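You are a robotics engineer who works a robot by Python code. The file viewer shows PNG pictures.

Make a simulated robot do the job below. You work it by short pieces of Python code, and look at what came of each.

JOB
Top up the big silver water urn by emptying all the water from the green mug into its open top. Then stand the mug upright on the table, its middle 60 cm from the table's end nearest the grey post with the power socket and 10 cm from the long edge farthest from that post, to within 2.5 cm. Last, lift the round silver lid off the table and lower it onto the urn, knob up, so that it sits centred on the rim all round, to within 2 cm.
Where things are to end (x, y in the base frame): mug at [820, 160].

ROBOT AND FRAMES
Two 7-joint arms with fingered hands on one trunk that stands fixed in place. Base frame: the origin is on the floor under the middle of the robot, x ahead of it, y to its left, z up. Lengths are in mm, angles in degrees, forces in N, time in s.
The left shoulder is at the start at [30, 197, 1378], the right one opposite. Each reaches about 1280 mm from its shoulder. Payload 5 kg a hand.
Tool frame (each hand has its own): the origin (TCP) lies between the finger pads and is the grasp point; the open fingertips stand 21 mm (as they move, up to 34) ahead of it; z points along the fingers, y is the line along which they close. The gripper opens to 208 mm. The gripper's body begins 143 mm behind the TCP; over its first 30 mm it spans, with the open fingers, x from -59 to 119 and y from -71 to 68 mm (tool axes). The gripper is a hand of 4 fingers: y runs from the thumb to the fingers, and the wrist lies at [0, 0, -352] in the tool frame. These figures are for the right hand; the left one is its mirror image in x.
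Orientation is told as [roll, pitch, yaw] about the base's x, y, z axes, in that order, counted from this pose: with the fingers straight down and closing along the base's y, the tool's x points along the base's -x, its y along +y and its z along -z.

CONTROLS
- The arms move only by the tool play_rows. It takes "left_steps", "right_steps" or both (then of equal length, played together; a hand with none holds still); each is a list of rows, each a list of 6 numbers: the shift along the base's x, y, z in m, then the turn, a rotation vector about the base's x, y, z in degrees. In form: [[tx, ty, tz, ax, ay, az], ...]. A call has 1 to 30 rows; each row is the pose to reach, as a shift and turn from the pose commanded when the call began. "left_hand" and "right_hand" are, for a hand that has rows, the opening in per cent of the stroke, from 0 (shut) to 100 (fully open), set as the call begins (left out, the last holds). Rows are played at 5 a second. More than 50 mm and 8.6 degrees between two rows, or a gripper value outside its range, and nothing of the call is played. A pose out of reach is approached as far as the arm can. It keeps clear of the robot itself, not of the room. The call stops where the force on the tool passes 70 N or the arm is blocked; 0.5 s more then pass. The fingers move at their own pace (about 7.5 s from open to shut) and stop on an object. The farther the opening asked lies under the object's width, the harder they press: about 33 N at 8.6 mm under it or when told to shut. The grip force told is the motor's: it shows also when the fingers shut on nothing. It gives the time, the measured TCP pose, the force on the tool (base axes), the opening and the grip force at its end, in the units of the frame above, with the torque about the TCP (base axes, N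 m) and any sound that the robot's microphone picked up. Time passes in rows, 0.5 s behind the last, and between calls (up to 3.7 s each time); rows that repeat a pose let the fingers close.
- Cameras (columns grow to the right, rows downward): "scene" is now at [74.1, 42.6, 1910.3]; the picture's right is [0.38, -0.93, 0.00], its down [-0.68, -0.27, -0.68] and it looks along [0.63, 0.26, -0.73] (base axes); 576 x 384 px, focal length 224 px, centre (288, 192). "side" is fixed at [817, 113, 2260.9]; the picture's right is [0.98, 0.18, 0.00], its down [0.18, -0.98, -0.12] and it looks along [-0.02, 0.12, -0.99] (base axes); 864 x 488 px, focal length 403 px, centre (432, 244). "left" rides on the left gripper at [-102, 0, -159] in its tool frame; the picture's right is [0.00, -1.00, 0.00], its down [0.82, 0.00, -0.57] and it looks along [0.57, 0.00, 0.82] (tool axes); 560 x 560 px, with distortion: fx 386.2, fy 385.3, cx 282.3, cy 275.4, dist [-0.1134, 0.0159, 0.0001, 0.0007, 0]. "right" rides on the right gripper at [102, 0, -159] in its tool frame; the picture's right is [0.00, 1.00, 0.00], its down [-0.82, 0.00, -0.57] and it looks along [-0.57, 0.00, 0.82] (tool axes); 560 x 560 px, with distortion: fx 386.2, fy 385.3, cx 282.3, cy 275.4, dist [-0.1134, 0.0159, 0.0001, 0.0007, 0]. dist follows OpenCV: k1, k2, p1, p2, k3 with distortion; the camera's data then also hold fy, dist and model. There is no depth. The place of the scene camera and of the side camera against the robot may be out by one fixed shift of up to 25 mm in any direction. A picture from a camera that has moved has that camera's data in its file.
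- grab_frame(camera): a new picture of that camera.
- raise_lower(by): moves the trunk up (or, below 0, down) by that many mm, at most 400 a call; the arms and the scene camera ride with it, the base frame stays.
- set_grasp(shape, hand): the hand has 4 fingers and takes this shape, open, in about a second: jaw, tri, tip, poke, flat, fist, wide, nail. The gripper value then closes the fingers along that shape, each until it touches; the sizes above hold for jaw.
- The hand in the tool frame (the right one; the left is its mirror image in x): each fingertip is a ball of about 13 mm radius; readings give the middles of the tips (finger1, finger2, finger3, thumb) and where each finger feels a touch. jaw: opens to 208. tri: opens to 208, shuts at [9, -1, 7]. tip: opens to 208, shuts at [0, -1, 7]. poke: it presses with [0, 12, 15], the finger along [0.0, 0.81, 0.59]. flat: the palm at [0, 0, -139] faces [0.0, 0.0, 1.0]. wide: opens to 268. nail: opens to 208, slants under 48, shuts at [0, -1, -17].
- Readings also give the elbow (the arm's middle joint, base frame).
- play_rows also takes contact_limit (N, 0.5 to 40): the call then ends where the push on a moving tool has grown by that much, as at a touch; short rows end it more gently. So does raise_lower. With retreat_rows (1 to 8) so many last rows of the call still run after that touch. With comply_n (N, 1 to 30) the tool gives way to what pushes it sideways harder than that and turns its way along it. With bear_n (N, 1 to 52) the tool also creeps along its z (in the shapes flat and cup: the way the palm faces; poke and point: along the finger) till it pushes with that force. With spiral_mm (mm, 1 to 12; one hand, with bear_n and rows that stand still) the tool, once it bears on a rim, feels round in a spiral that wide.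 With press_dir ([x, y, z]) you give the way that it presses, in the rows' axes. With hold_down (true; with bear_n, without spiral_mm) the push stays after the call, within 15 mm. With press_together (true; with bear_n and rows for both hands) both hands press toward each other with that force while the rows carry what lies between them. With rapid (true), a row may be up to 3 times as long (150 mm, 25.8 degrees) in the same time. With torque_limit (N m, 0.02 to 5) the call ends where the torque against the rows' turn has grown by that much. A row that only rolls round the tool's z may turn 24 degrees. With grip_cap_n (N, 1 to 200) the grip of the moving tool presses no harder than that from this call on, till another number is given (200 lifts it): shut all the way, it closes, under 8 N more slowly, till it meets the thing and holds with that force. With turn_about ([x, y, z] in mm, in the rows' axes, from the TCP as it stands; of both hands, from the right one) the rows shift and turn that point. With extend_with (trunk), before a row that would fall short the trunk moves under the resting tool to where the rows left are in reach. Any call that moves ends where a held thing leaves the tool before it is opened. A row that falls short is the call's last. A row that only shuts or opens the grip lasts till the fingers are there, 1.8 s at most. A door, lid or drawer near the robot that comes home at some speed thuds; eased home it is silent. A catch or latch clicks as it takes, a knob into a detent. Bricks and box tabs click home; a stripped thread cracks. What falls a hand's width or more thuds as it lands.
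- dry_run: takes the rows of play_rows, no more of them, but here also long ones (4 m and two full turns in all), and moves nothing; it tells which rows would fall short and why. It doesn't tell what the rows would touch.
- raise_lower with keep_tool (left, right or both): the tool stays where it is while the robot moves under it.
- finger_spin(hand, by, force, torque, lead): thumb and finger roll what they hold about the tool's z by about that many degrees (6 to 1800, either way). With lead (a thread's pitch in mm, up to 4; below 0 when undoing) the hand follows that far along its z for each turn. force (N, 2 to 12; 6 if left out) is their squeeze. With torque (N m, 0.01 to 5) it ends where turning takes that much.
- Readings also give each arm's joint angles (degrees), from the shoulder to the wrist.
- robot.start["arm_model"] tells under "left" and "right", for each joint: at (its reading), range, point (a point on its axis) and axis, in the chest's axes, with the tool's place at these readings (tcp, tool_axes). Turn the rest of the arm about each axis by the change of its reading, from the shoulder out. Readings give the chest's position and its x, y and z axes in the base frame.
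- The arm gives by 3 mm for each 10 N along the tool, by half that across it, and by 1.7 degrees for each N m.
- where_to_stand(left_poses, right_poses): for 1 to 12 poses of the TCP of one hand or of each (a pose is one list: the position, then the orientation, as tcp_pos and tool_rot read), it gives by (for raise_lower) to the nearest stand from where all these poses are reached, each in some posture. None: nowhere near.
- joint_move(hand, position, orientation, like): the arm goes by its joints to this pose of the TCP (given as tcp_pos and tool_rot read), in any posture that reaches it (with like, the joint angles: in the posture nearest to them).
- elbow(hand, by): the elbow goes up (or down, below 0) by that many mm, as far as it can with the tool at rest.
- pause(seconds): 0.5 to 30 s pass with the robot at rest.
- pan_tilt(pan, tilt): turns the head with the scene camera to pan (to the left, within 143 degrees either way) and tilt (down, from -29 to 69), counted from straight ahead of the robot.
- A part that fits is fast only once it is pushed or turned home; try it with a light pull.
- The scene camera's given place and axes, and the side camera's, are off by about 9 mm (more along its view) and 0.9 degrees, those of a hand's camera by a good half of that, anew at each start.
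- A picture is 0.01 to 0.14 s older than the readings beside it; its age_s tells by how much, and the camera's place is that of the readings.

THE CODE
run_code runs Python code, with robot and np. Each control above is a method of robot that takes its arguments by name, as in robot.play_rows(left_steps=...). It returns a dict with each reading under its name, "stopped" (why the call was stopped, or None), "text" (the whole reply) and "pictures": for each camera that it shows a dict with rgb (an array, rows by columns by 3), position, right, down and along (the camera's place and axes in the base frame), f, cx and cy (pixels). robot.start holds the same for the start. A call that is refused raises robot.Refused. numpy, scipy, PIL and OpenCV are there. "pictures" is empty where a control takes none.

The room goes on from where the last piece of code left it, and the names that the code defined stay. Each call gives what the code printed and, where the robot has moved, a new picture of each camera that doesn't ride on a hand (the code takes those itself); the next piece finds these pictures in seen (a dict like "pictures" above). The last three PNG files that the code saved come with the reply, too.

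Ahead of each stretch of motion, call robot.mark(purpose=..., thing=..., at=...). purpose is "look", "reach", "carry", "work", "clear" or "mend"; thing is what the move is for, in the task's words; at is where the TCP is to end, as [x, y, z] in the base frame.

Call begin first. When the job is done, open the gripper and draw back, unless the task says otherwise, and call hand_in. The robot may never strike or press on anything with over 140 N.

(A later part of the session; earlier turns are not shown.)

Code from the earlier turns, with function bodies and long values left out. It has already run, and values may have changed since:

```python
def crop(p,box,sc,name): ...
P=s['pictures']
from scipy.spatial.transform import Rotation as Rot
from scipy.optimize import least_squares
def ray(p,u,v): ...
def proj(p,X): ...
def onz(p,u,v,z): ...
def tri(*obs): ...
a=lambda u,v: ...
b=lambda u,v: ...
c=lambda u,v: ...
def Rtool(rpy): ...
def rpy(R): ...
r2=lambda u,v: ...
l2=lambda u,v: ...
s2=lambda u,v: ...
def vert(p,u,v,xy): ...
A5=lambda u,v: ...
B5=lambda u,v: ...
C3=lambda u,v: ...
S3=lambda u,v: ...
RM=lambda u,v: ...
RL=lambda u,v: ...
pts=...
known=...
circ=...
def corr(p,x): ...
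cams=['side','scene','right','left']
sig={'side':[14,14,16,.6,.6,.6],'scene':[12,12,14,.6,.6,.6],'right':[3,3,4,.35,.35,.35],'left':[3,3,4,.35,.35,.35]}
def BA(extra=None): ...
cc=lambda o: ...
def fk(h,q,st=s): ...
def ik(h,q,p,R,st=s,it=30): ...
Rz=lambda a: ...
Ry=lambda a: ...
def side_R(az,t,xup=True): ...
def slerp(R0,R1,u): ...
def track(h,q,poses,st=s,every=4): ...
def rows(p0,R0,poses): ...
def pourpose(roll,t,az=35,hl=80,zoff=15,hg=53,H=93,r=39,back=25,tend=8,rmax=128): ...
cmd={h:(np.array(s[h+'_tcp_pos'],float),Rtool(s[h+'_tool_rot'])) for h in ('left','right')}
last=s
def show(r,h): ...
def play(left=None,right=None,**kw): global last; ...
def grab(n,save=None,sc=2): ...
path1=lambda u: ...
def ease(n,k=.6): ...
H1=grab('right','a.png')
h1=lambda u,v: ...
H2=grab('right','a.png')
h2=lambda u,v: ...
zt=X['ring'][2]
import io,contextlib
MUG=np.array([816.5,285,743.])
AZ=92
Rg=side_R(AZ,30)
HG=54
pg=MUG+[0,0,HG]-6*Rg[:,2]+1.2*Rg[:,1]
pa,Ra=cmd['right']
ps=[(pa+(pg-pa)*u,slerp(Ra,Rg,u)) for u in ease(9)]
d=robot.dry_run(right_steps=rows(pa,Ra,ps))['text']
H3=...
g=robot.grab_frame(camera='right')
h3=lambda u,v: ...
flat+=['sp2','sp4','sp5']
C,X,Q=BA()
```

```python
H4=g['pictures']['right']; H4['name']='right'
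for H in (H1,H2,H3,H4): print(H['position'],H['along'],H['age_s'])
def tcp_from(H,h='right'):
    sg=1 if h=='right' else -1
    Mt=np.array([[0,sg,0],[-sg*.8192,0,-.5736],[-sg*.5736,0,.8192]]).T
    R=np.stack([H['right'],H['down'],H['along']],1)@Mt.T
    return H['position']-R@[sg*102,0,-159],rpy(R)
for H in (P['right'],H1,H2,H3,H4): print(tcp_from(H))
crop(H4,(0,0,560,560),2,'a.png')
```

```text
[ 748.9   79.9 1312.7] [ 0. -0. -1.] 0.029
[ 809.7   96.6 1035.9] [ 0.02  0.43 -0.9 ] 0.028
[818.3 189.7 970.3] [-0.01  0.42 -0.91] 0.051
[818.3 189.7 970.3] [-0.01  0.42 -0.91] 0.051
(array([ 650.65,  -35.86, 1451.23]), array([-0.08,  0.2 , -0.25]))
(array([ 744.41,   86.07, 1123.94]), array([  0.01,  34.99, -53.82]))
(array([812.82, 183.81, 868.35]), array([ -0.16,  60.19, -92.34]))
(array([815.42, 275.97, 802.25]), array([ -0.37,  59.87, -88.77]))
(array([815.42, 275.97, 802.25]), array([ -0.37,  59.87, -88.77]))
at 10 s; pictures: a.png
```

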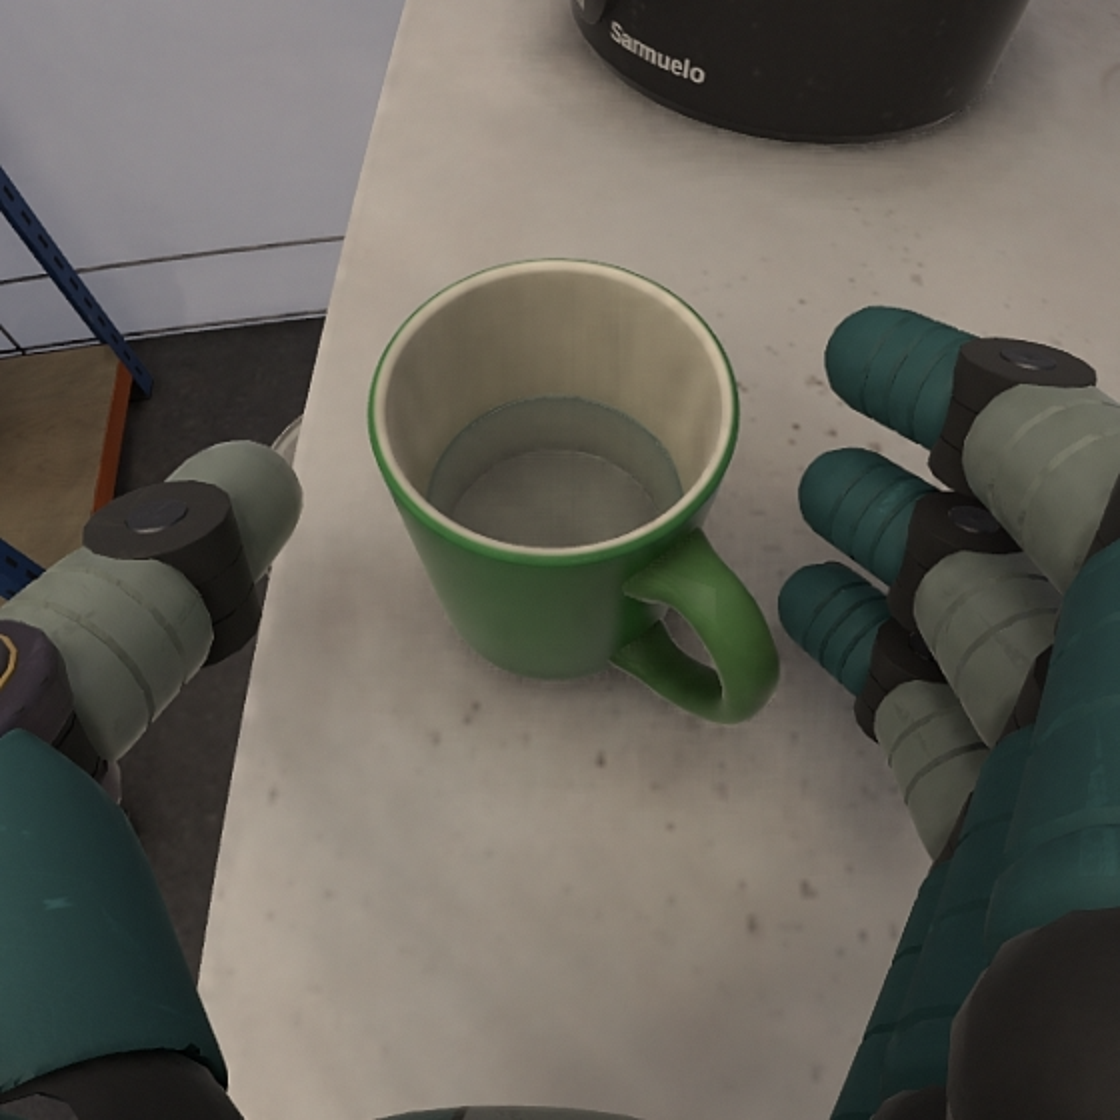

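```python
def BA2(pr=True):
    names=list(pts); cn=list(circ)
    views={}
    for L in list(pts.values())+[v[1] for v in circ.values()]+[[o for _,o in known]]:
        for o in L: views[id(o[0])]=o[0]
    vid=list(views)
    x0=np.concatenate([np.zeros(24)]+[tri(*pts[n])[0] for n in names]+[np.array(circ[n][0],float) for n in cn]+[np.zeros(6*len(vid))])
    def un(x):
        C={k:x[6*i:6*i+6] for i,k in enumerate(cams)}
        X={n:x[24+3*i:27+3*i] for i,n in enumerate(names)}
        o=24+3*len(names); Q={n:x[o+4*i:o+4*i+4] for i,n in enumerate(cn)}; o+=4*len(cn)
        return C,X,Q,{k:x[o+6*i:o+6*i+6] for i,k in enumerate(vid)}
    def f(x):
        C,X,Q,V=un(x); r=[C[k]/sig[k] for k in cams]+[V[k]/[.8,.8,.8,.15,.15,.15] for k in vid]
        cp={k:corr(views[k],C[views[k]['name']]+V[k]) for k in vid}
        for n in names:
            for p,u,v in pts[n]: r.append((proj(cp[id(p)],X[n])[0]-[u,v])/(2 if n in('bucketrim','potato') else .6))
        for Y,(p,u,v) in known: r.append((proj(cp[id(p)],Y)[0]-[u,v])/1.)
        for n in cn:
            q=Q[n]
            for p,u,v in circ[n][1]:
                Y=onz(cp[id(p)],u,v,q[2]); sc=np.linalg.norm(Y-p['position'])/p['f']
                r.append([(np.linalg.norm(Y[:2]-q[:2])-q[3])/max(sc*.5,.5)])
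        r.append([(X[n][2]-X[flat[0]][2])/1. for n in flat[1:]])
        return np.concatenate(r)
    R=least_squares(f,x0,loss='soft_l1',max_nfev=40); sd=np.sqrt(np.diag(np.linalg.inv(R.jac.T@R.jac)))
    print('rms',np.sqrt(np.mean(R.fun**2)),np.abs(R.fun).max())
    for D,E in list(zip(un(R.x),un(sd)))[:3]:
        for k in D:
            if k in cams+['ring','knob']+cn: print(k,D[k].round(1),E[k].round(1))
    return un(R.x)
print([ (k,[onz(*cc(o),740) for o in pts[k]]) for k in ('sp1','sp2','sp4','sp5')])
C,X,Q,V=BA2()
cam=lambda p:corr(p,C[p['name']]+V.get(id(p),0))
cc=lambda o:(cam(o[0]),o[1],o[2])
T=np.array(last['right_fingertips'])@Rtool(last['right_tool_rot']).T+last['right_tcp_pos']; print(T, proj(cam(H3),T)*2)
```

```text
[('sp1', [array([738.76, 208.74, 740.  ]), array([738.35, 209.33, 740.  ]), array([738.16, 209.69, 740.  ])]), ('sp2', [array([877.43, 179.1 , 740.  ]), array([877.1 , 179.96, 740.  ])]), ('sp4', [array([836.98, 223.56, 740.  ]), array([834.52, 223.89, 740.  ])]), ('sp5', [array([909.3 , 343.49, 740.  ]), array([902.43, 343.36, 740.  ])])]
rms 0.7289963769094141 8.512067293803511
side [ 3.3  1.1 -8.3 -0.4 -0.1 -0. ] [4.1 3.9 3.7 0.3 0.3 0.3]
scene [-1.1  3.1 -2.7  0.1 -0.3 -0.3] [4.6 3.8 3.7 0.2 0.3 0.3]
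right [ 2.8  0.  -1.2 -0.2  0.2 -0.2] [2.5 1.9 2.7 0.2 0.2 0.2]
left [-0.3 -0.2 -0.3  0.1 -0.1 -0. ] [3.  3.  3.9 0.3 0.3 0.3]
ring [1030.6  182.1  740.9] [3.2 2.7 3.9]
knob [ 838.3 -215.7  790.5] [3.1 2.8 5.1]
mug [816.8 287.3 837.   37.7] [2.2 2.  3.  0.3]
lid [ 838.8 -216.3  758.3  117.1] [3.1 2.6 4.8 0.7]
urn [ 927.9  613.8 1130.   112.9] [2.8 3.2 4.2 0.9]
[[892.32 303.58 830.22]
 [893.08 285.83 797.52]
 [893.58 266.84 765.88]
 [737.8  279.1  799.29]] [[880.63 364.35]
 [848.39 497.84]
 [821.51 608.68]
 [247.77 501.99]]
at 10 s; pictures: none, as the robot has not moved
```

```python
cmd['right']=(np.array([816.,276.5,802.]),cmd['right'][1])
MUG=np.array([816.8,287,741.])
pg=np.array([817.5,282,800.5])
robot.mark(purpose='reach',thing='green mug',at=pg.tolist())
r=play(right=[(pg,Rg)]*10,right_hand=0,grip_cap_n=28)
print(r['text'][r['text'].find('right_tcp'):])
H5=grab('right','a.png')
```

```text
right stopped None t 12.7 | pos [817.3, 282.3, 800.4] rot [0.5, 59.7, -88.2] | cmd [817.5 282.  800.5] [  0.  60. -88.]
  F [-0.7, 0.4, -0.8] M [-0.05, 0.04, -0.01] open 70.6 grip 27.9 q [3.6, 101.9, 16.5, 36.3, 30.1, 51.6, -28.9] elb [489.2, -165.5, 1242.6] chest [5.4, 2.0, 1374.2]
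right_tcp_pos: [817.3, 282.3, 800.4]
right_tool_rot: [0.5, 59.7, -88.2]
right_force: [-0.7, 0.4, -0.8]
right_mean force: [0.16, 0.16, 0.05]
right_moment: [-0.05, 0.04, -0.01]
right_opening: 70.6
right_finger_force: 27.9
right_shape: jaw
right_fingertips: [[37.0, 45.1, 8.3], [-0.8, 49.1, 7.4], [-36.8, 43.7, 7.3], [0.6, -52.5, 5.2]]
right_touch: [[34.8, 34.3, 5.5], [-0.7, 38.0, 6.0], [-35.1, 35.0, 10.3], [0.6, -40.6, 4.7]]
right_joint angles: [3.6, 101.9, 16.5, 36.3, 30.1, 51.6, -28.9]
right_elbow: [489.2, -165.5, 1242.6]
right joints allow a turn about the tool's z of: [200.0, -150.0]
trunk travel left (down, up): [-230.0, 260.0]
chest position: [5.4, 2.0, 1374.2]
chest axes: [[1.0, 0.0, -0.0041], [0.0, 1.0, -0.0019], [0.0041, 0.0019, 1.0]]
head pan, tilt: [22.1, 46.6]
at 13 s; pictures: scene, side, a.png
```

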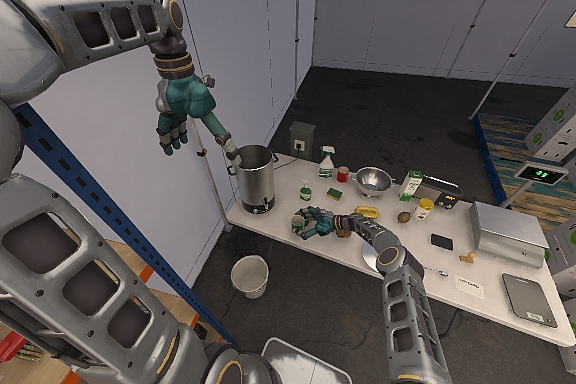

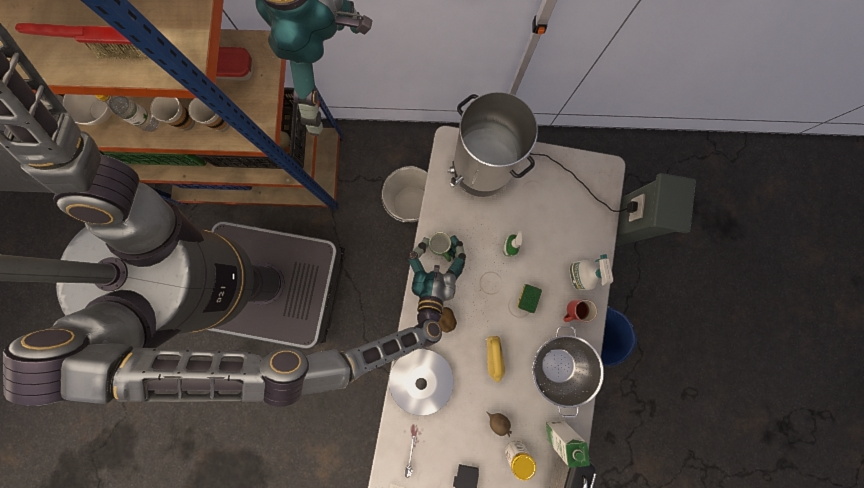

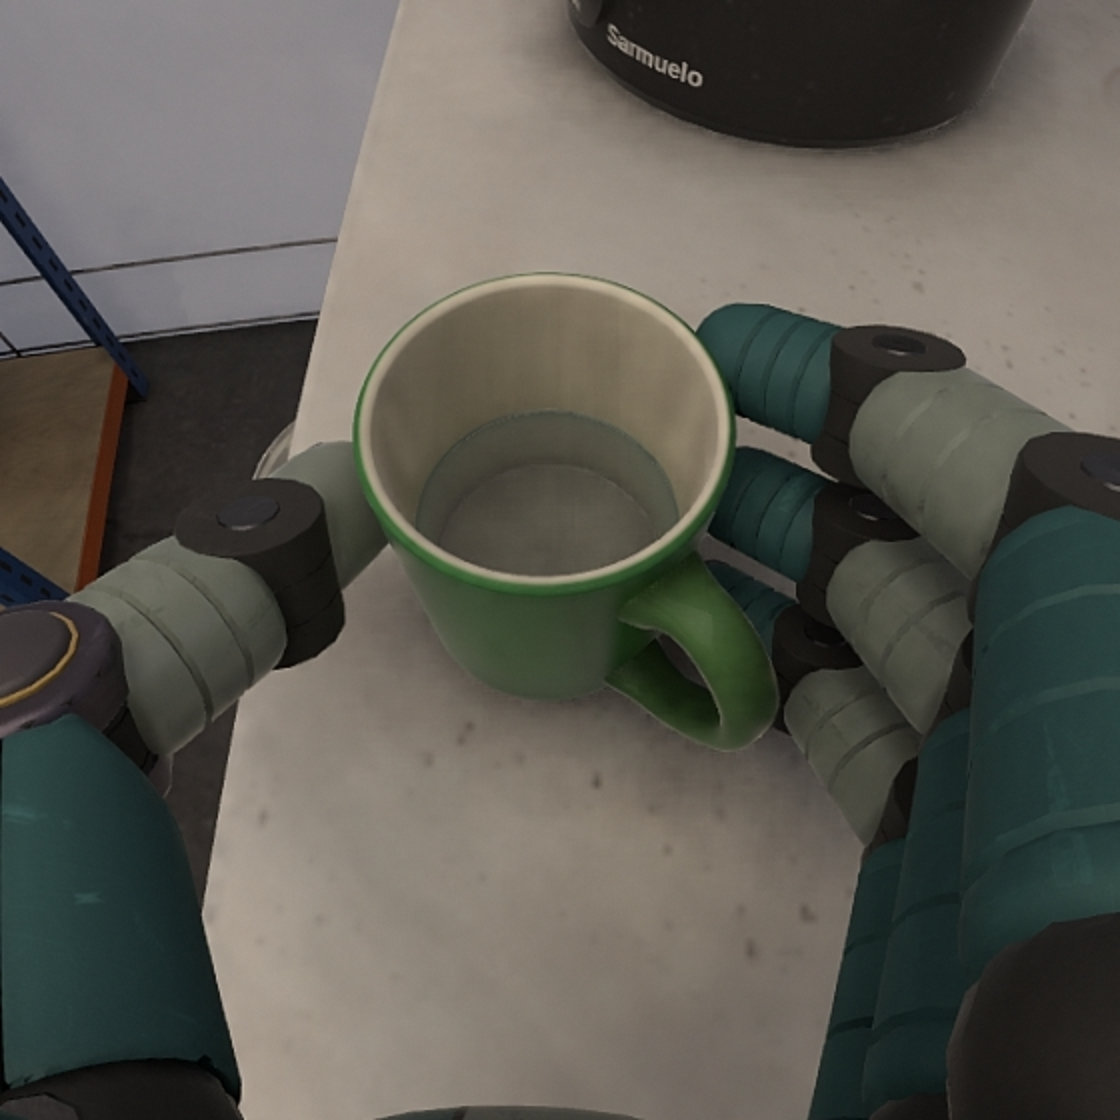

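```python
pG=np.array(r['right_tcp_pos']);RG=Rtool(r['right_tool_rot'])
def ontool(p,u,v,x,pT,RT):
    o,d=ray(cam(p),u,v); o=RT.T@(o-pT); d=RT.T@d; return o+d*(x-o[0])/d[0]
print('thumb joints',ontool(H5,125,255,14,pG,RG),ontool(H5,10,325,17,pG,RG))
def bez(Ps,u):
    Ps=[np.array(p,float) for p in Ps]
    while len(Ps)>1: Ps=[a_+(b_-a_)*u for a_,b_ in zip(Ps,Ps[1:])]
    return Ps[0]
sm=lambda u:(lambda w:3*w*w-2*w**3)(np.clip(u,0,1))
W=np.array([868,415,1250.])
ps=[(bez([pg,pg+[0,0,160],[825,310,1190],W],u),side_R(92+(48-92)*sm((u-.08)/.92),30)) for u in ease(20,.85)]
d=robot.dry_run(right_steps=rows(*cmd['right'],ps))['text']; print(d)
if d.startswith('every'):
    robot.mark(purpose='carry',thing='green mug',at=W.tolist())
    r=play(right=ps); print(r['right_fingertips'],r['right_touch'])
    H6=grab('right','a.png')
```

```text
thumb joints [ 14.   -63.42 -21.2 ] [ 17.   -86.94 -69.94]
every row is in reach
right fingertips at the last pose, as now bent (base frame): [[919.0, 404.0, 1279.0], [909.0, 389.0, 1247.0], [894.0, 377.0, 1215.0], [833.0, 454.0, 1248.0]]
right stopped None t 17.4 | pos [866.9, 417.7, 1250.6] rot [-0.5, 59.8, -132.2] | cmd [ 868.  415. 1250.] [   0.   60. -132.]
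  F [0.2, -0.8, -5.2] M [-0.02, -0.03, -0.02] open 70.6 grip 28.1 q [-5.7, 64.2, 41.1, 84.5, 61.2, -20.1, -21.7] elb [470.0, -190.6, 1572.1] chest [5.2, 2.3, 1375.2]
[[37.0, 45.1, 8.3], [-0.8, 49.1, 7.4], [-36.8, 43.7, 7.3], [0.6, -52.5, 5.2]] [[35.3, 35.0, 5.0], [-0.9, 37.5, 6.3], [-35.5, 34.5, 10.0], [0.2, -39.5, 5.5]]
at 17 s; pictures: scene, side, a.png
```

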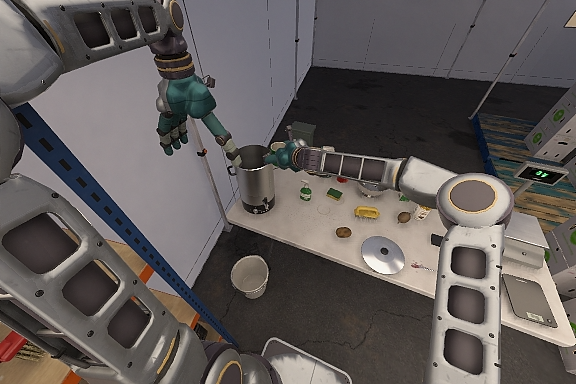

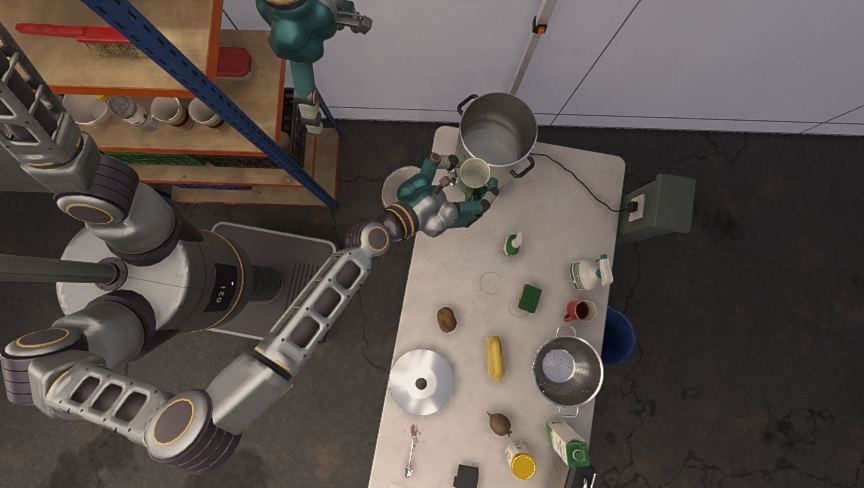

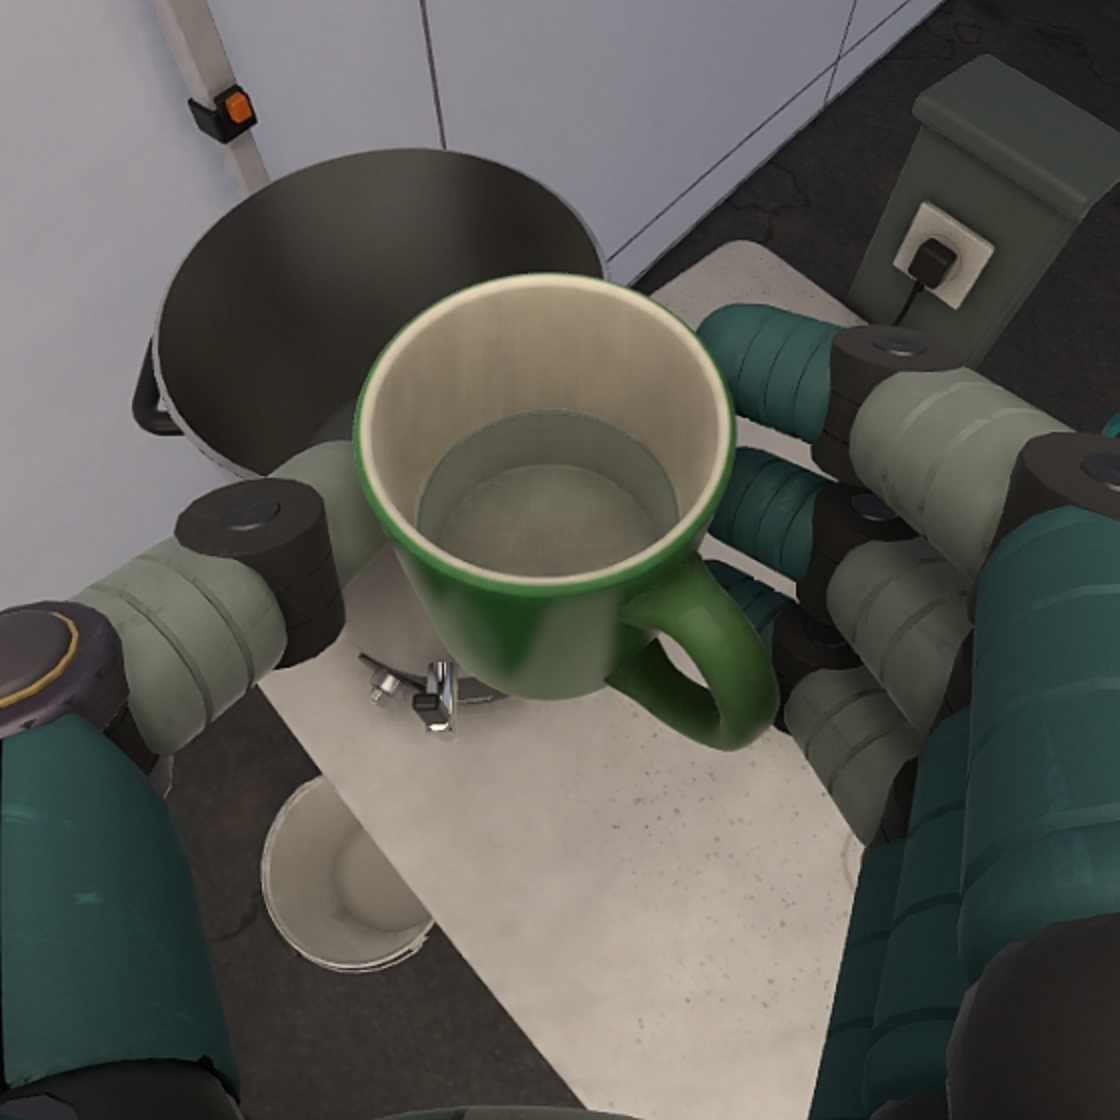

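```python
h6=lambda u,v:(H6,u/2,v/2)
circ['urn'][1].extend([h6(*q) for q in [(410,149),(157,330),(180,270),(270,185),(520,173),(590,235),(605,268),(180,420),(225,461)]])
del pts['sp5']; flat.remove('sp5')
pts['plug']=[h6(934,262),a(1050,545),b(493,182)]
C,X,Q,V=BA2()
URN=Q['urn'][:3].copy()
sph=[((0,-52,5),14),((0,-64,-21),21),((0,-87,-70),25),((0,-70,-105),26),((0,-50,-143),30),((50,-50,-150),28),((-50,-50,-150),28),((102,0,-159),32),((-37,44,7),14),((-37,60,-21),20),((-37,85,-70),24),((0,0,-250),55),((0,0,-352),60)]
axT=RG.T@[0,0,1]; botT=RG.T@(MUG-pG)
for a_ in np.linspace(0,6.28,16):
    for hh in (3,48,94): sph.append((RG.T@(MUG+[37*np.cos(a_),37*np.sin(a_),hh]-pG),3))
def clear(p,R):
    o=[]
    for c_,rad in sph:
        Y=p+R@np.array(c_)-URN; dr=np.hypot(*Y[:2])-113
        o.append((np.hypot(dr,Y[2]) if Y[2]>0 else abs(dr))-rad)
    return round(min(o)),int(np.argmin(o))
def PP(ro):
    hl=np.interp(ro,[0,25,60,90,135],[150,118,72,62,58])
    return pourpose(ro,30,az=np.interp(ro,[0,135],[40,34]),hl=hl,zoff=6,hg=56,H=96,r=38,back=np.interp(ro,[0,60,135],[32,25,15]),tend=12,rmax=135)
for ro in (20,35,50,60,75,90,105,120,135):
    o=PP(ro); print(ro,o[0],np.round(o[2:]),clear(*o[:2]))
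print(robot.dry_run(right_steps=rows(*cmd['right'],[PP(ro)[:2] for ro in (20,35,50,60,75,90,105,120,135)]))['text'])
```

```text
rms 0.5118920768162716 3.146936902345014
side [ 2.5  0.5 -6.8 -0.4 -0.1 -0.1] [3.7 3.8 3.3 0.2 0.2 0.2]
scene [-0.1  3.1 -2.5  0.1 -0.4 -0.3] [4.2 3.6 3.5 0.2 0.2 0.3]
right [ 2.7 -0.  -0.  -0.2  0.2 -0.3] [2.  1.6 2.2 0.2 0.2 0.2]
left [-0.3 -0.2 -0.2  0.1 -0.1 -0. ] [3.  2.9 3.9 0.3 0.3 0.3]
ring [1030.3  183.   740. ] [2.6 2.1 3.4]
knob [ 838.9 -215.1  789.4] [2.4 2.5 4.7]
mug [816.5 287.7 836.3  37.7] [1.7 1.6 2.5 0.3]
lid [ 839.5 -215.7  757.   117.1] [2.4 2.2 4.3 0.7]
urn [ 925.9  613.6 1131.2  112.7] [2.3 2.5 3.1 0.8]
20 [ 966.73  546.85 1231.7 ] [ 17. 134.] (44, 46)
35 [ 971.92  548.12 1223.58] [ 30. 137.] (34, 43)
50 [ 975.3   551.79 1215.93] [ 43. 141.] (24, 40)
60 [ 977.05  556.43 1211.06] [ 52. 144.] (18, 37)
75 [ 976.79  565.15 1218.6 ] [ 65. 150.] (19, 2)
90 [ 972.33  573.82 1225.24] [ 79. 154.] (16, 2)
105 [ 964.43  582.39 1233.79] [ 93. 158.] (21, 2)
120 [ 953.83  590.56 1239.94] [107. 163.] (30, 2)
135 [ 941.43  597.76 1243.25] [120. 169.] (41, 2)
every row is in reach
right fingertips at the last pose, as now bent (base frame): [[917.0, 651.0, 1248.0], [936.0, 635.0, 1276.0], [956.0, 613.0, 1298.0], [961.0, 567.0, 1207.0]]
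at 17 s; pictures: scene, side
```

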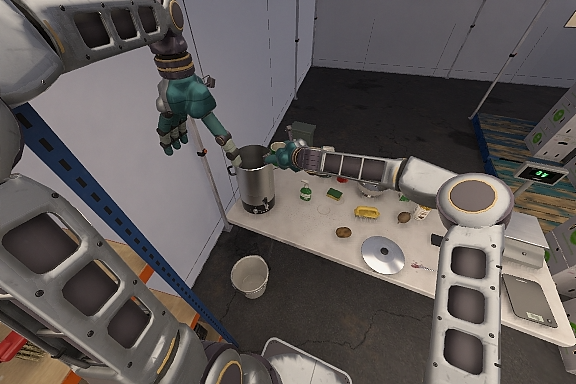

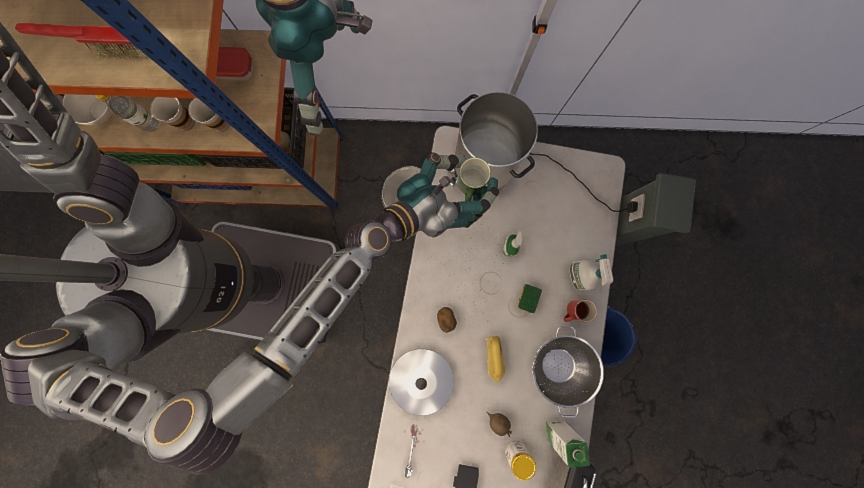

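```python
def PP(ro):
    hl=np.interp(ro,[0,25,60,90,135],[152,124,84,73,56])
    return pourpose(ro,30,az=np.interp(ro,[0,135],[40,34]),hl=hl,zoff=6,hg=56,H=96,r=38,back=np.interp(ro,[0,60,135],[32,25,15]),tend=12,rmax=135)[:2]
pa,Ra=cmd['right']; pb,Rb=PP(55)
ps=[(bez([pa,pa+[35,70,10],pb+[-15,-20,15],pb],u),side_R(48+(37.56-48)*u,30)@Rz(-55*w)) for u,w in zip(ease(14,.8),np.linspace(0,1,15)[1:]**1.7)]
print([clear(*x)[0] for x in ps])
robot.mark(purpose='carry',thing='green mug',at=pb.tolist())
r=play(right=ps)
H7=grab('right','a.png',1)
if not r['stopped'] and np.linalg.norm(np.array(r['right_tcp_pos'])-pb)<10:
    robot.mark(purpose='work',thing='pour the water from the green mug into the urn',at=PP(135)[0].tolist())
    r=play(right=[PP(x) for x in np.linspace(55,135,26)[1:]]+[PP(135)]*5)
    print(r.get('right_mean force')); print([l for l in r['text'].split('\n') if 'sound' in l.lower() or 'hear' in l.lower()])
    H8=grab('right','b.png'); S=grab('side'); crop(S,(380,70,580,240),5,'c.png')
```

```text
[75, 70, 65, 61, 57, 53, 50, 47, 44, 41, 38, 35, 33, 30]
right stopped None t 21.4 | pos [977.2, 552.9, 1224.6] rot [55.1, 29.9, -71.8] | cmd [ 976.   553.5 1224.6] [ 54.8  29.8 -71.7]
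  F [0.9, -0.6, -4.1] M [0.04, 0.08, -0.01] open 70.8 grip 27.9 q [-26.8, 84.8, 33.7, 39.7, 89.7, -24.1, -100.0] elb [448.0, 22.2, 1463.9] chest [4.9, 4.8, 1376.8]
right stopped None t 28.1 | pos [943.7, 598.3, 1242.4] rot [73.2, -43.8, -44.3] | cmd [ 941.4  597.8 1241.3] [ 73.3 -43.8 -44.3]
  F [1.1, 0.5, -2.2] M [0.04, 0.06, 0.0] open 70.9 grip 27.8 q [-35.2, 83.3, 13.6, 51.7, 28.2, -27.4, -98.0] elb [416.4, 66.1, 1489.1] chest [4.5, 5.1, 1377.3]
[0.1, -0.03, -3.12]
[]
at 28 s; pictures: scene, side, a.png, b.png, c.png
```

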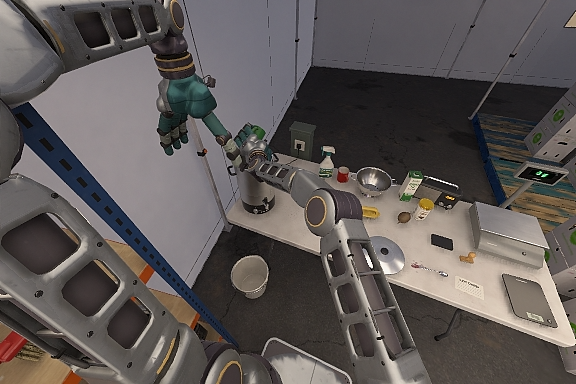

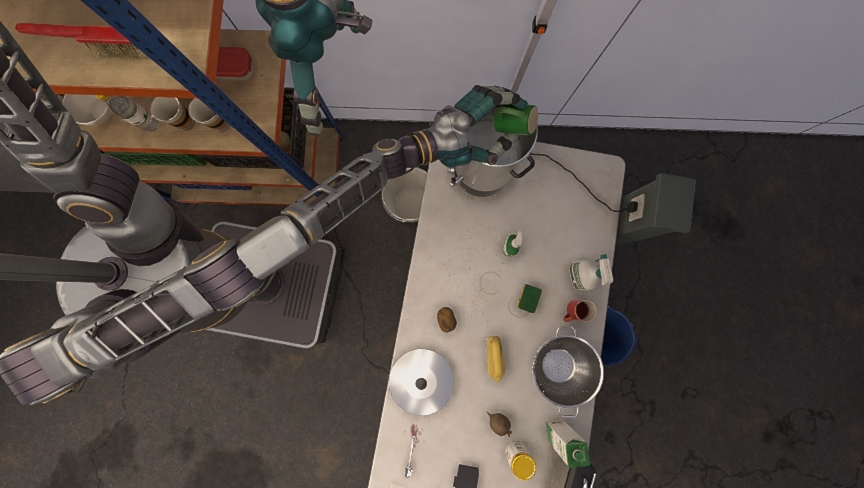

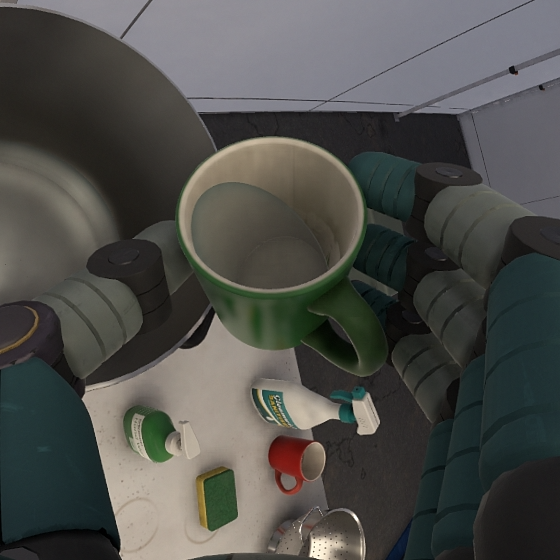

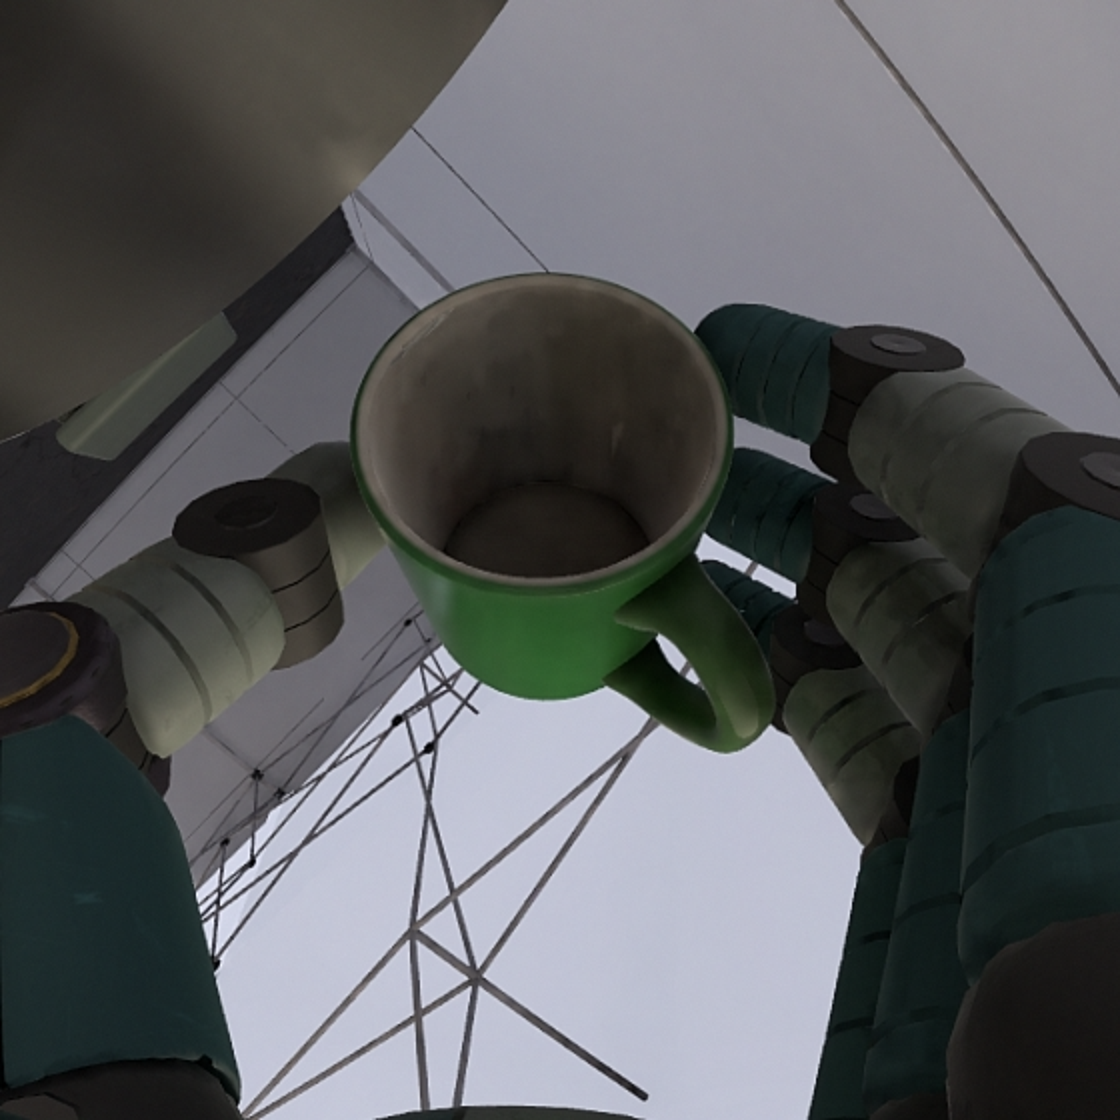

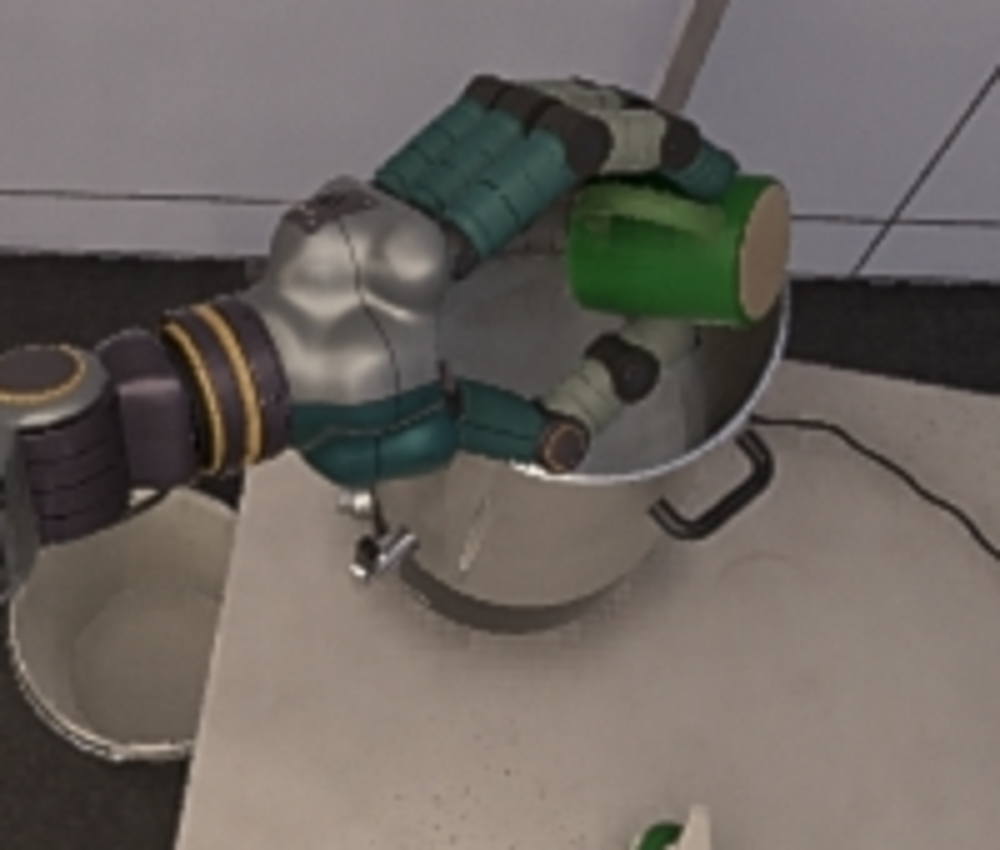

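```python
Rp=side_R(25,30); pp=np.array([820.5,160,741.])-Rp@(Rg.T@(np.array([816.3,287.5,741])-pG)); print(pp)
ps=[PP(135-70*u) for u in [.04,.13,.24,.35,.46,.57,.68,.79,.90,1.]]
ps=[(p+[0,0,1.5*i],R) for i,(p,R) in enumerate(ps)]
pa,Ra=ps[-1]; Rm=side_R(36,30)
B=[pa,pa+[-45,-130,45],[825,190,1260],pp+[0,0,200],pp+[0,0,12]]
uu=np.linspace(0,1,400); cur=np.array([bez(B,u) for u in uu]); L=np.r_[0,np.cumsum(np.linalg.norm(np.diff(cur,axis=0),axis=1))]
st=np.array([10,20,30,39]+[47]*12+[38,27,15,6.]); st=st*L[-1]/st.sum(); print(L[-1],st.max())
for i,l in enumerate(np.cumsum(st)):
    R=slerp(Ra,Rm,(i+1)/9) if i<9 else slerp(Rm,Rp,min(1,(i-8)/8))
    ps.append((bez(B,np.interp(l,L,uu)),R))
print([clear(*x)[0] for x in ps]); print([round(np.degrees(Rot.from_matrix(y[1]@x[1].T).magnitude()),1) for x,y in zip(ps,ps[1:])])
d=robot.dry_run(right_steps=rows(*cmd['right'],ps))['text']; print(d)
if d.startswith('every') and min(clear(*x)[0] for x in ps)>22 and st.max()<50:
    robot.mark(purpose='carry',thing='green mug',at=pp.tolist())
    r=play(right=ps); H9=grab('right','a.png')
```

```text
[816.1  157.05 800.4 ]
730.0070287918528 45.80818471724577
[38, 36, 34, 33, 33, 34, 36, 39, 43, 43, 45, 47, 50, 57, 74, 99, 127, 158, 187, 213, 238, 259, 274, 286, 293, 298, 299, 300, 300, 300]
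[np.float64(6.4), np.float64(7.8), np.float64(7.8), np.float64(7.8), np.float64(7.8), np.float64(7.8), np.float64(7.8), np.float64(7.8), np.float64(7.0), np.float64(7.3), np.float64(7.3), np.float64(7.3), np.float64(7.3), np.float64(7.3), np.float64(7.3), np.float64(7.3), np.float64(7.3), np.float64(7.3), np.float64(1.4), np.float64(1.4), np.float64(1.4), np.float64(1.4), np.float64(1.4), np.float64(1.4), np.float64(1.4), np.float64(1.4), np.float64(0.0), np.float64(0.0), np.float64(0.0)]
every row is in reach
right fingertips at the last pose, as now bent (base frame): [[859.0, 128.0, 841.0], [844.0, 117.0, 809.0], [825.0, 113.0, 777.0], [799.0, 208.0, 811.0]]
right stopped None t 35.1 | pos [818.7, 155.5, 813.1] rot [0.4, 59.9, -154.9] | cmd [816.1 157.  812.4] [   0.   60. -155.]
  F [-0.2, 1.1, -3.7] M [-0.01, -0.04, -0.05] open 70.8 grip 27.3 q [26.1, 96.7, 37.3, 96.7, -6.3, -51.4, 16.7] elb [465.7, -341.8, 1231.9] chest [5.0, 1.7, 1376.2]
at 35 s; pictures: scene, side, a.png
```

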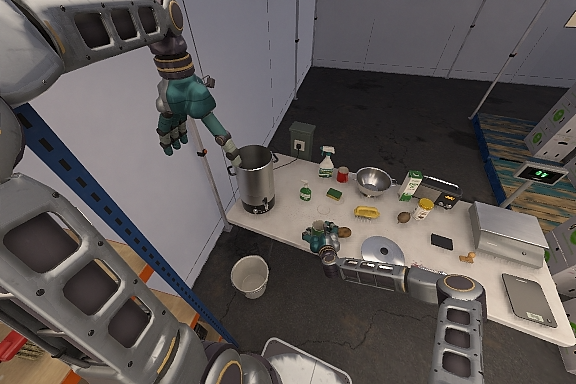

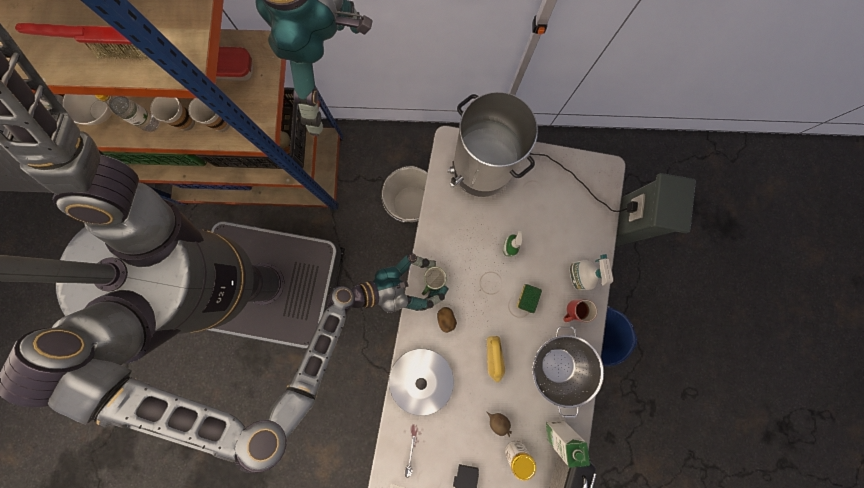

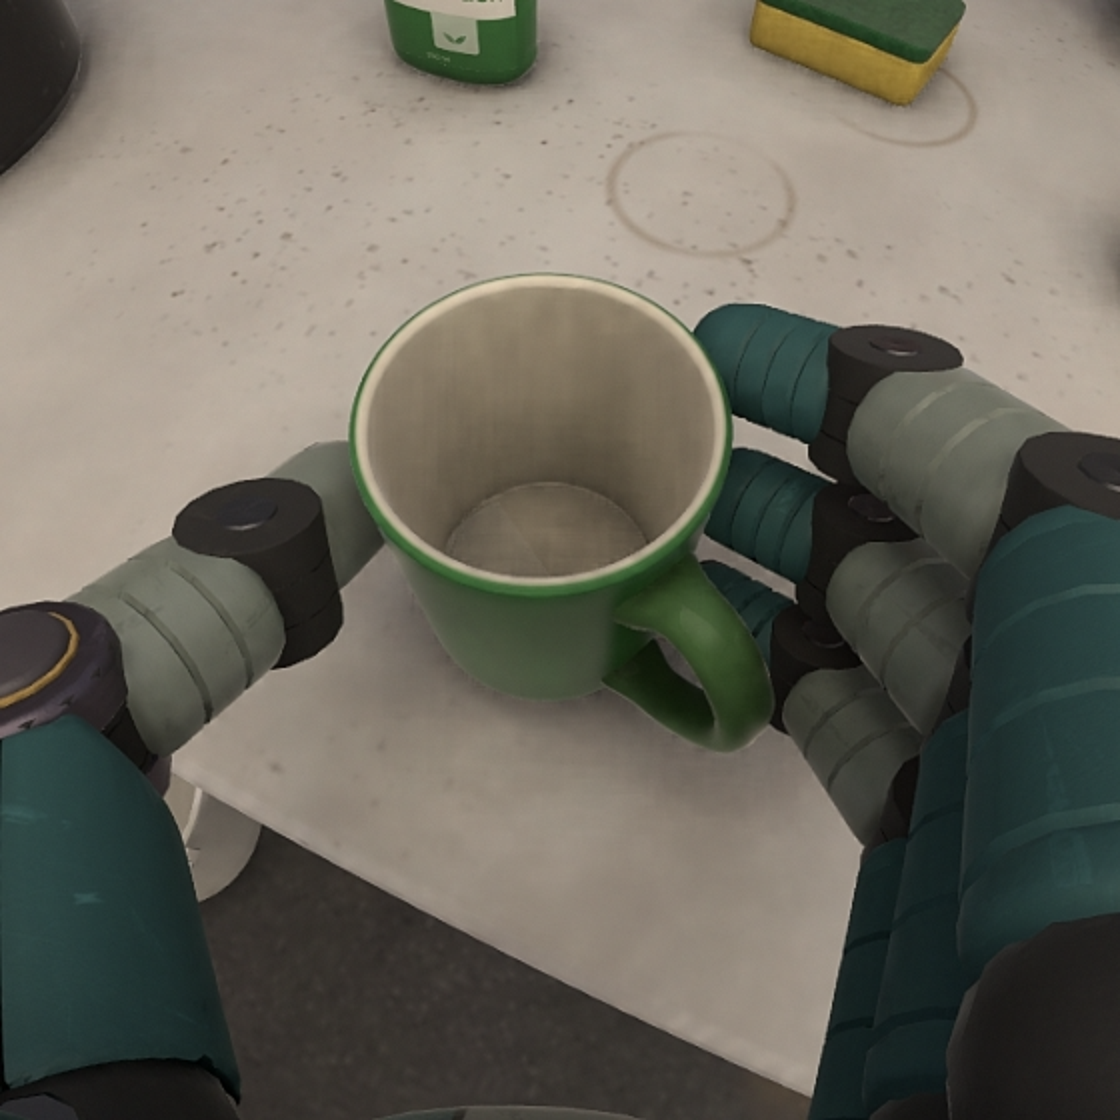

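```python
pa=cmd['right'][0]
robot.mark(purpose='carry',thing='green mug',at=pp.tolist())
r=play(right=[(pa+[-1.5*min(1,d/8),1*min(1,d/8),-d],Rp) for d in (4,8,10.5,12,13,14,15,16)],contact_limit=3.5)
```

```text
right stopped stopped in row 7 (right hand): the force on the tool changed by as much as was asked; the commanded pose now lies on the row's line, as far along as the tool got t 37.0 | pos [815.2, 157.9, 799.5] rot [0.5, 59.9, -154.9] | cmd [815.2 157.9 799.5] [   0.5   59.9 -154.9]
  F [-0.5, -0.2, -2.3] M [0.01, 0.01, 0.0] open 70.8 grip 27.9 q [26.2, 97.9, 36.8, 95.7, -7.4, -51.5, 17.2] elb [459.3, -333.9, 1220.7] chest [4.9, 1.6, 1376.1]
at 37 s; pictures: scene, side
```

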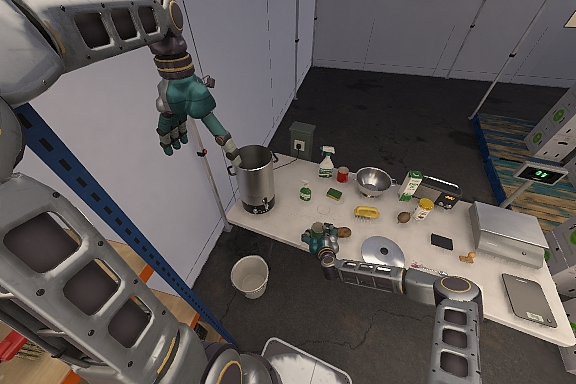

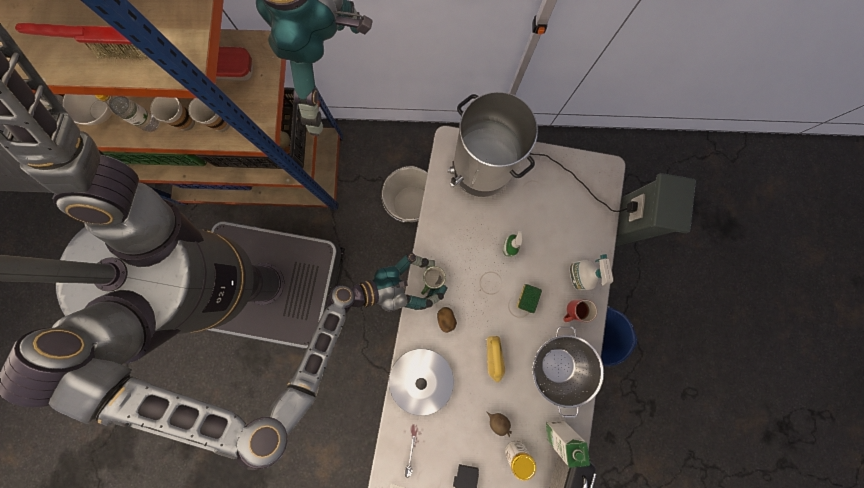

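```python
pa,Ra=cmd['right']
park=np.array([740,-540,1200.]); Rk=side_R(-5,52)
def along(B,steps):
    uu=np.linspace(0,1,400); cur=np.array([bez(B,u) for u in uu]); L=np.r_[0,np.cumsum(np.linalg.norm(np.diff(cur,axis=0),axis=1))]
    st=np.array(steps,float); st=st*L[-1]/st.sum(); print('len',L[-1].round(),'max step',st.max().round(1))
    return [(bez(B,np.interp(l,L,uu)),l/L[-1]) for l in np.cumsum(st)]
B=[pa,pa-210*Ra[:,2],[620,-120,1080],park]
ps=[(pa,Ra)]*6+[(p,slerp(Ra,Rk,sm((u-.12)/.88))) for p,u in along(B,[8,16,26,36]+[47]*17+[36,22,8])]
d=robot.dry_run(right_steps=rows(pa,Ra,ps))['text']; print(d)
print([ (Ra.T@(p-pa)).round() for p,_ in ps[6:12]])
```

```text
len 868.0 max step 42.9
every row is in reach
right fingertips at the last pose, as now bent (base frame): [[771.0, -586.0, 1217.0], [741.0, -586.0, 1195.0], [713.0, -581.0, 1172.0], [748.0, -487.0, 1197.0]]
[array([ 0.,  0., -7.]), array([  0.,   1., -22.]), array([  1.,   3., -45.]), array([  4.,   8., -78.]), array([  10.,   20., -119.]), array([  17.,   36., -158.])]
at 37 s; pictures: scene, side
```

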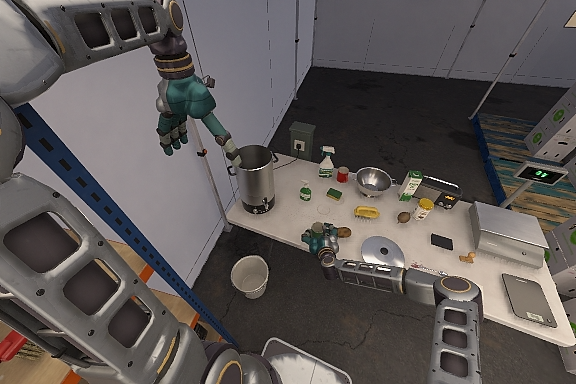

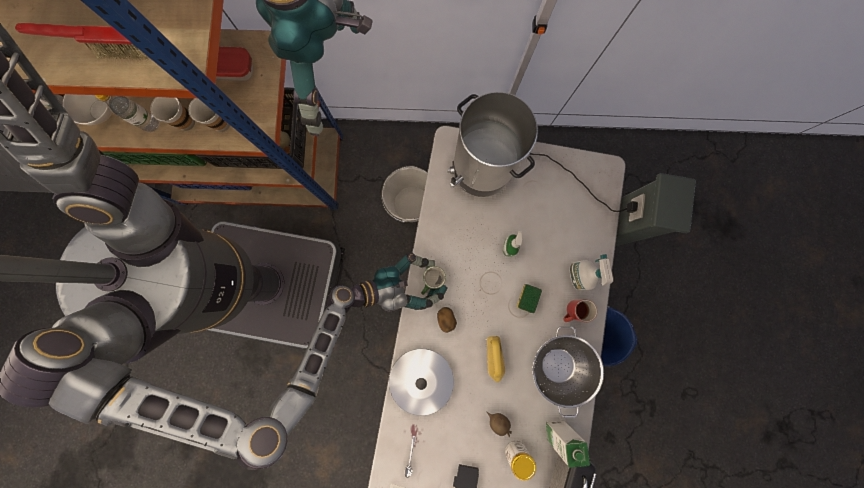

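```python
print(proj(P['side'],np.array([[50,-700,0],[-200,-800,0],[400,-900,0.]])))
robot.mark(purpose='clear',thing='green mug',at=park.tolist())
r=play(right=[(pa,Ra)],right_hand=68)
n=int(np.ceil(max(0,112-r['right_opening'])/5.5)); print(n)
r=play(right=ps[6-min(n,6):])
H10=grab('right','a.png')
S=grab('side'); crop(S,(360,220,560,450),5,'b.png')
crop(H1,(125,385,300,550),6,'c.png')
```

```text
[[264.32 419.38]
 [214.42 430.02]
 [320.36 470.64]]
right stopped None t 39.0 | pos [815.5, 157.4, 799.5] rot [0.6, 60.0, -154.8] | cmd [815.2 157.9 799.5] [   0.5   59.9 -154.9]
  F [-0.7, -0.3, 0.3] M [-0.03, -0.01, -0.05] open 138.2 grip 0.1 q [26.2, 97.9, 36.7, 95.6, -7.6, -51.4, 17.2] elb [462.6, -334.3, 1223.8] chest [4.7, 1.6, 1376.2]
0
right stopped None t 44.9 | pos [740.4, -540.6, 1203.3] rot [-0.4, 38.1, 175.0] | cmd [ 740. -540. 1200.] [ -0.  38. 175.]
  F [1.1, -0.1, -0.6] M [0.0, -0.02, -0.01] open 138.3 grip 0.1 q [59.0, 20.4, 36.4, 110.3, 128.3, -13.2, -74.7] elb [155.3, -496.3, 1734.7] chest [3.8, 0.7, 1377.1]
at 45 s; pictures: scene, side, a.png, b.png, c.png
```

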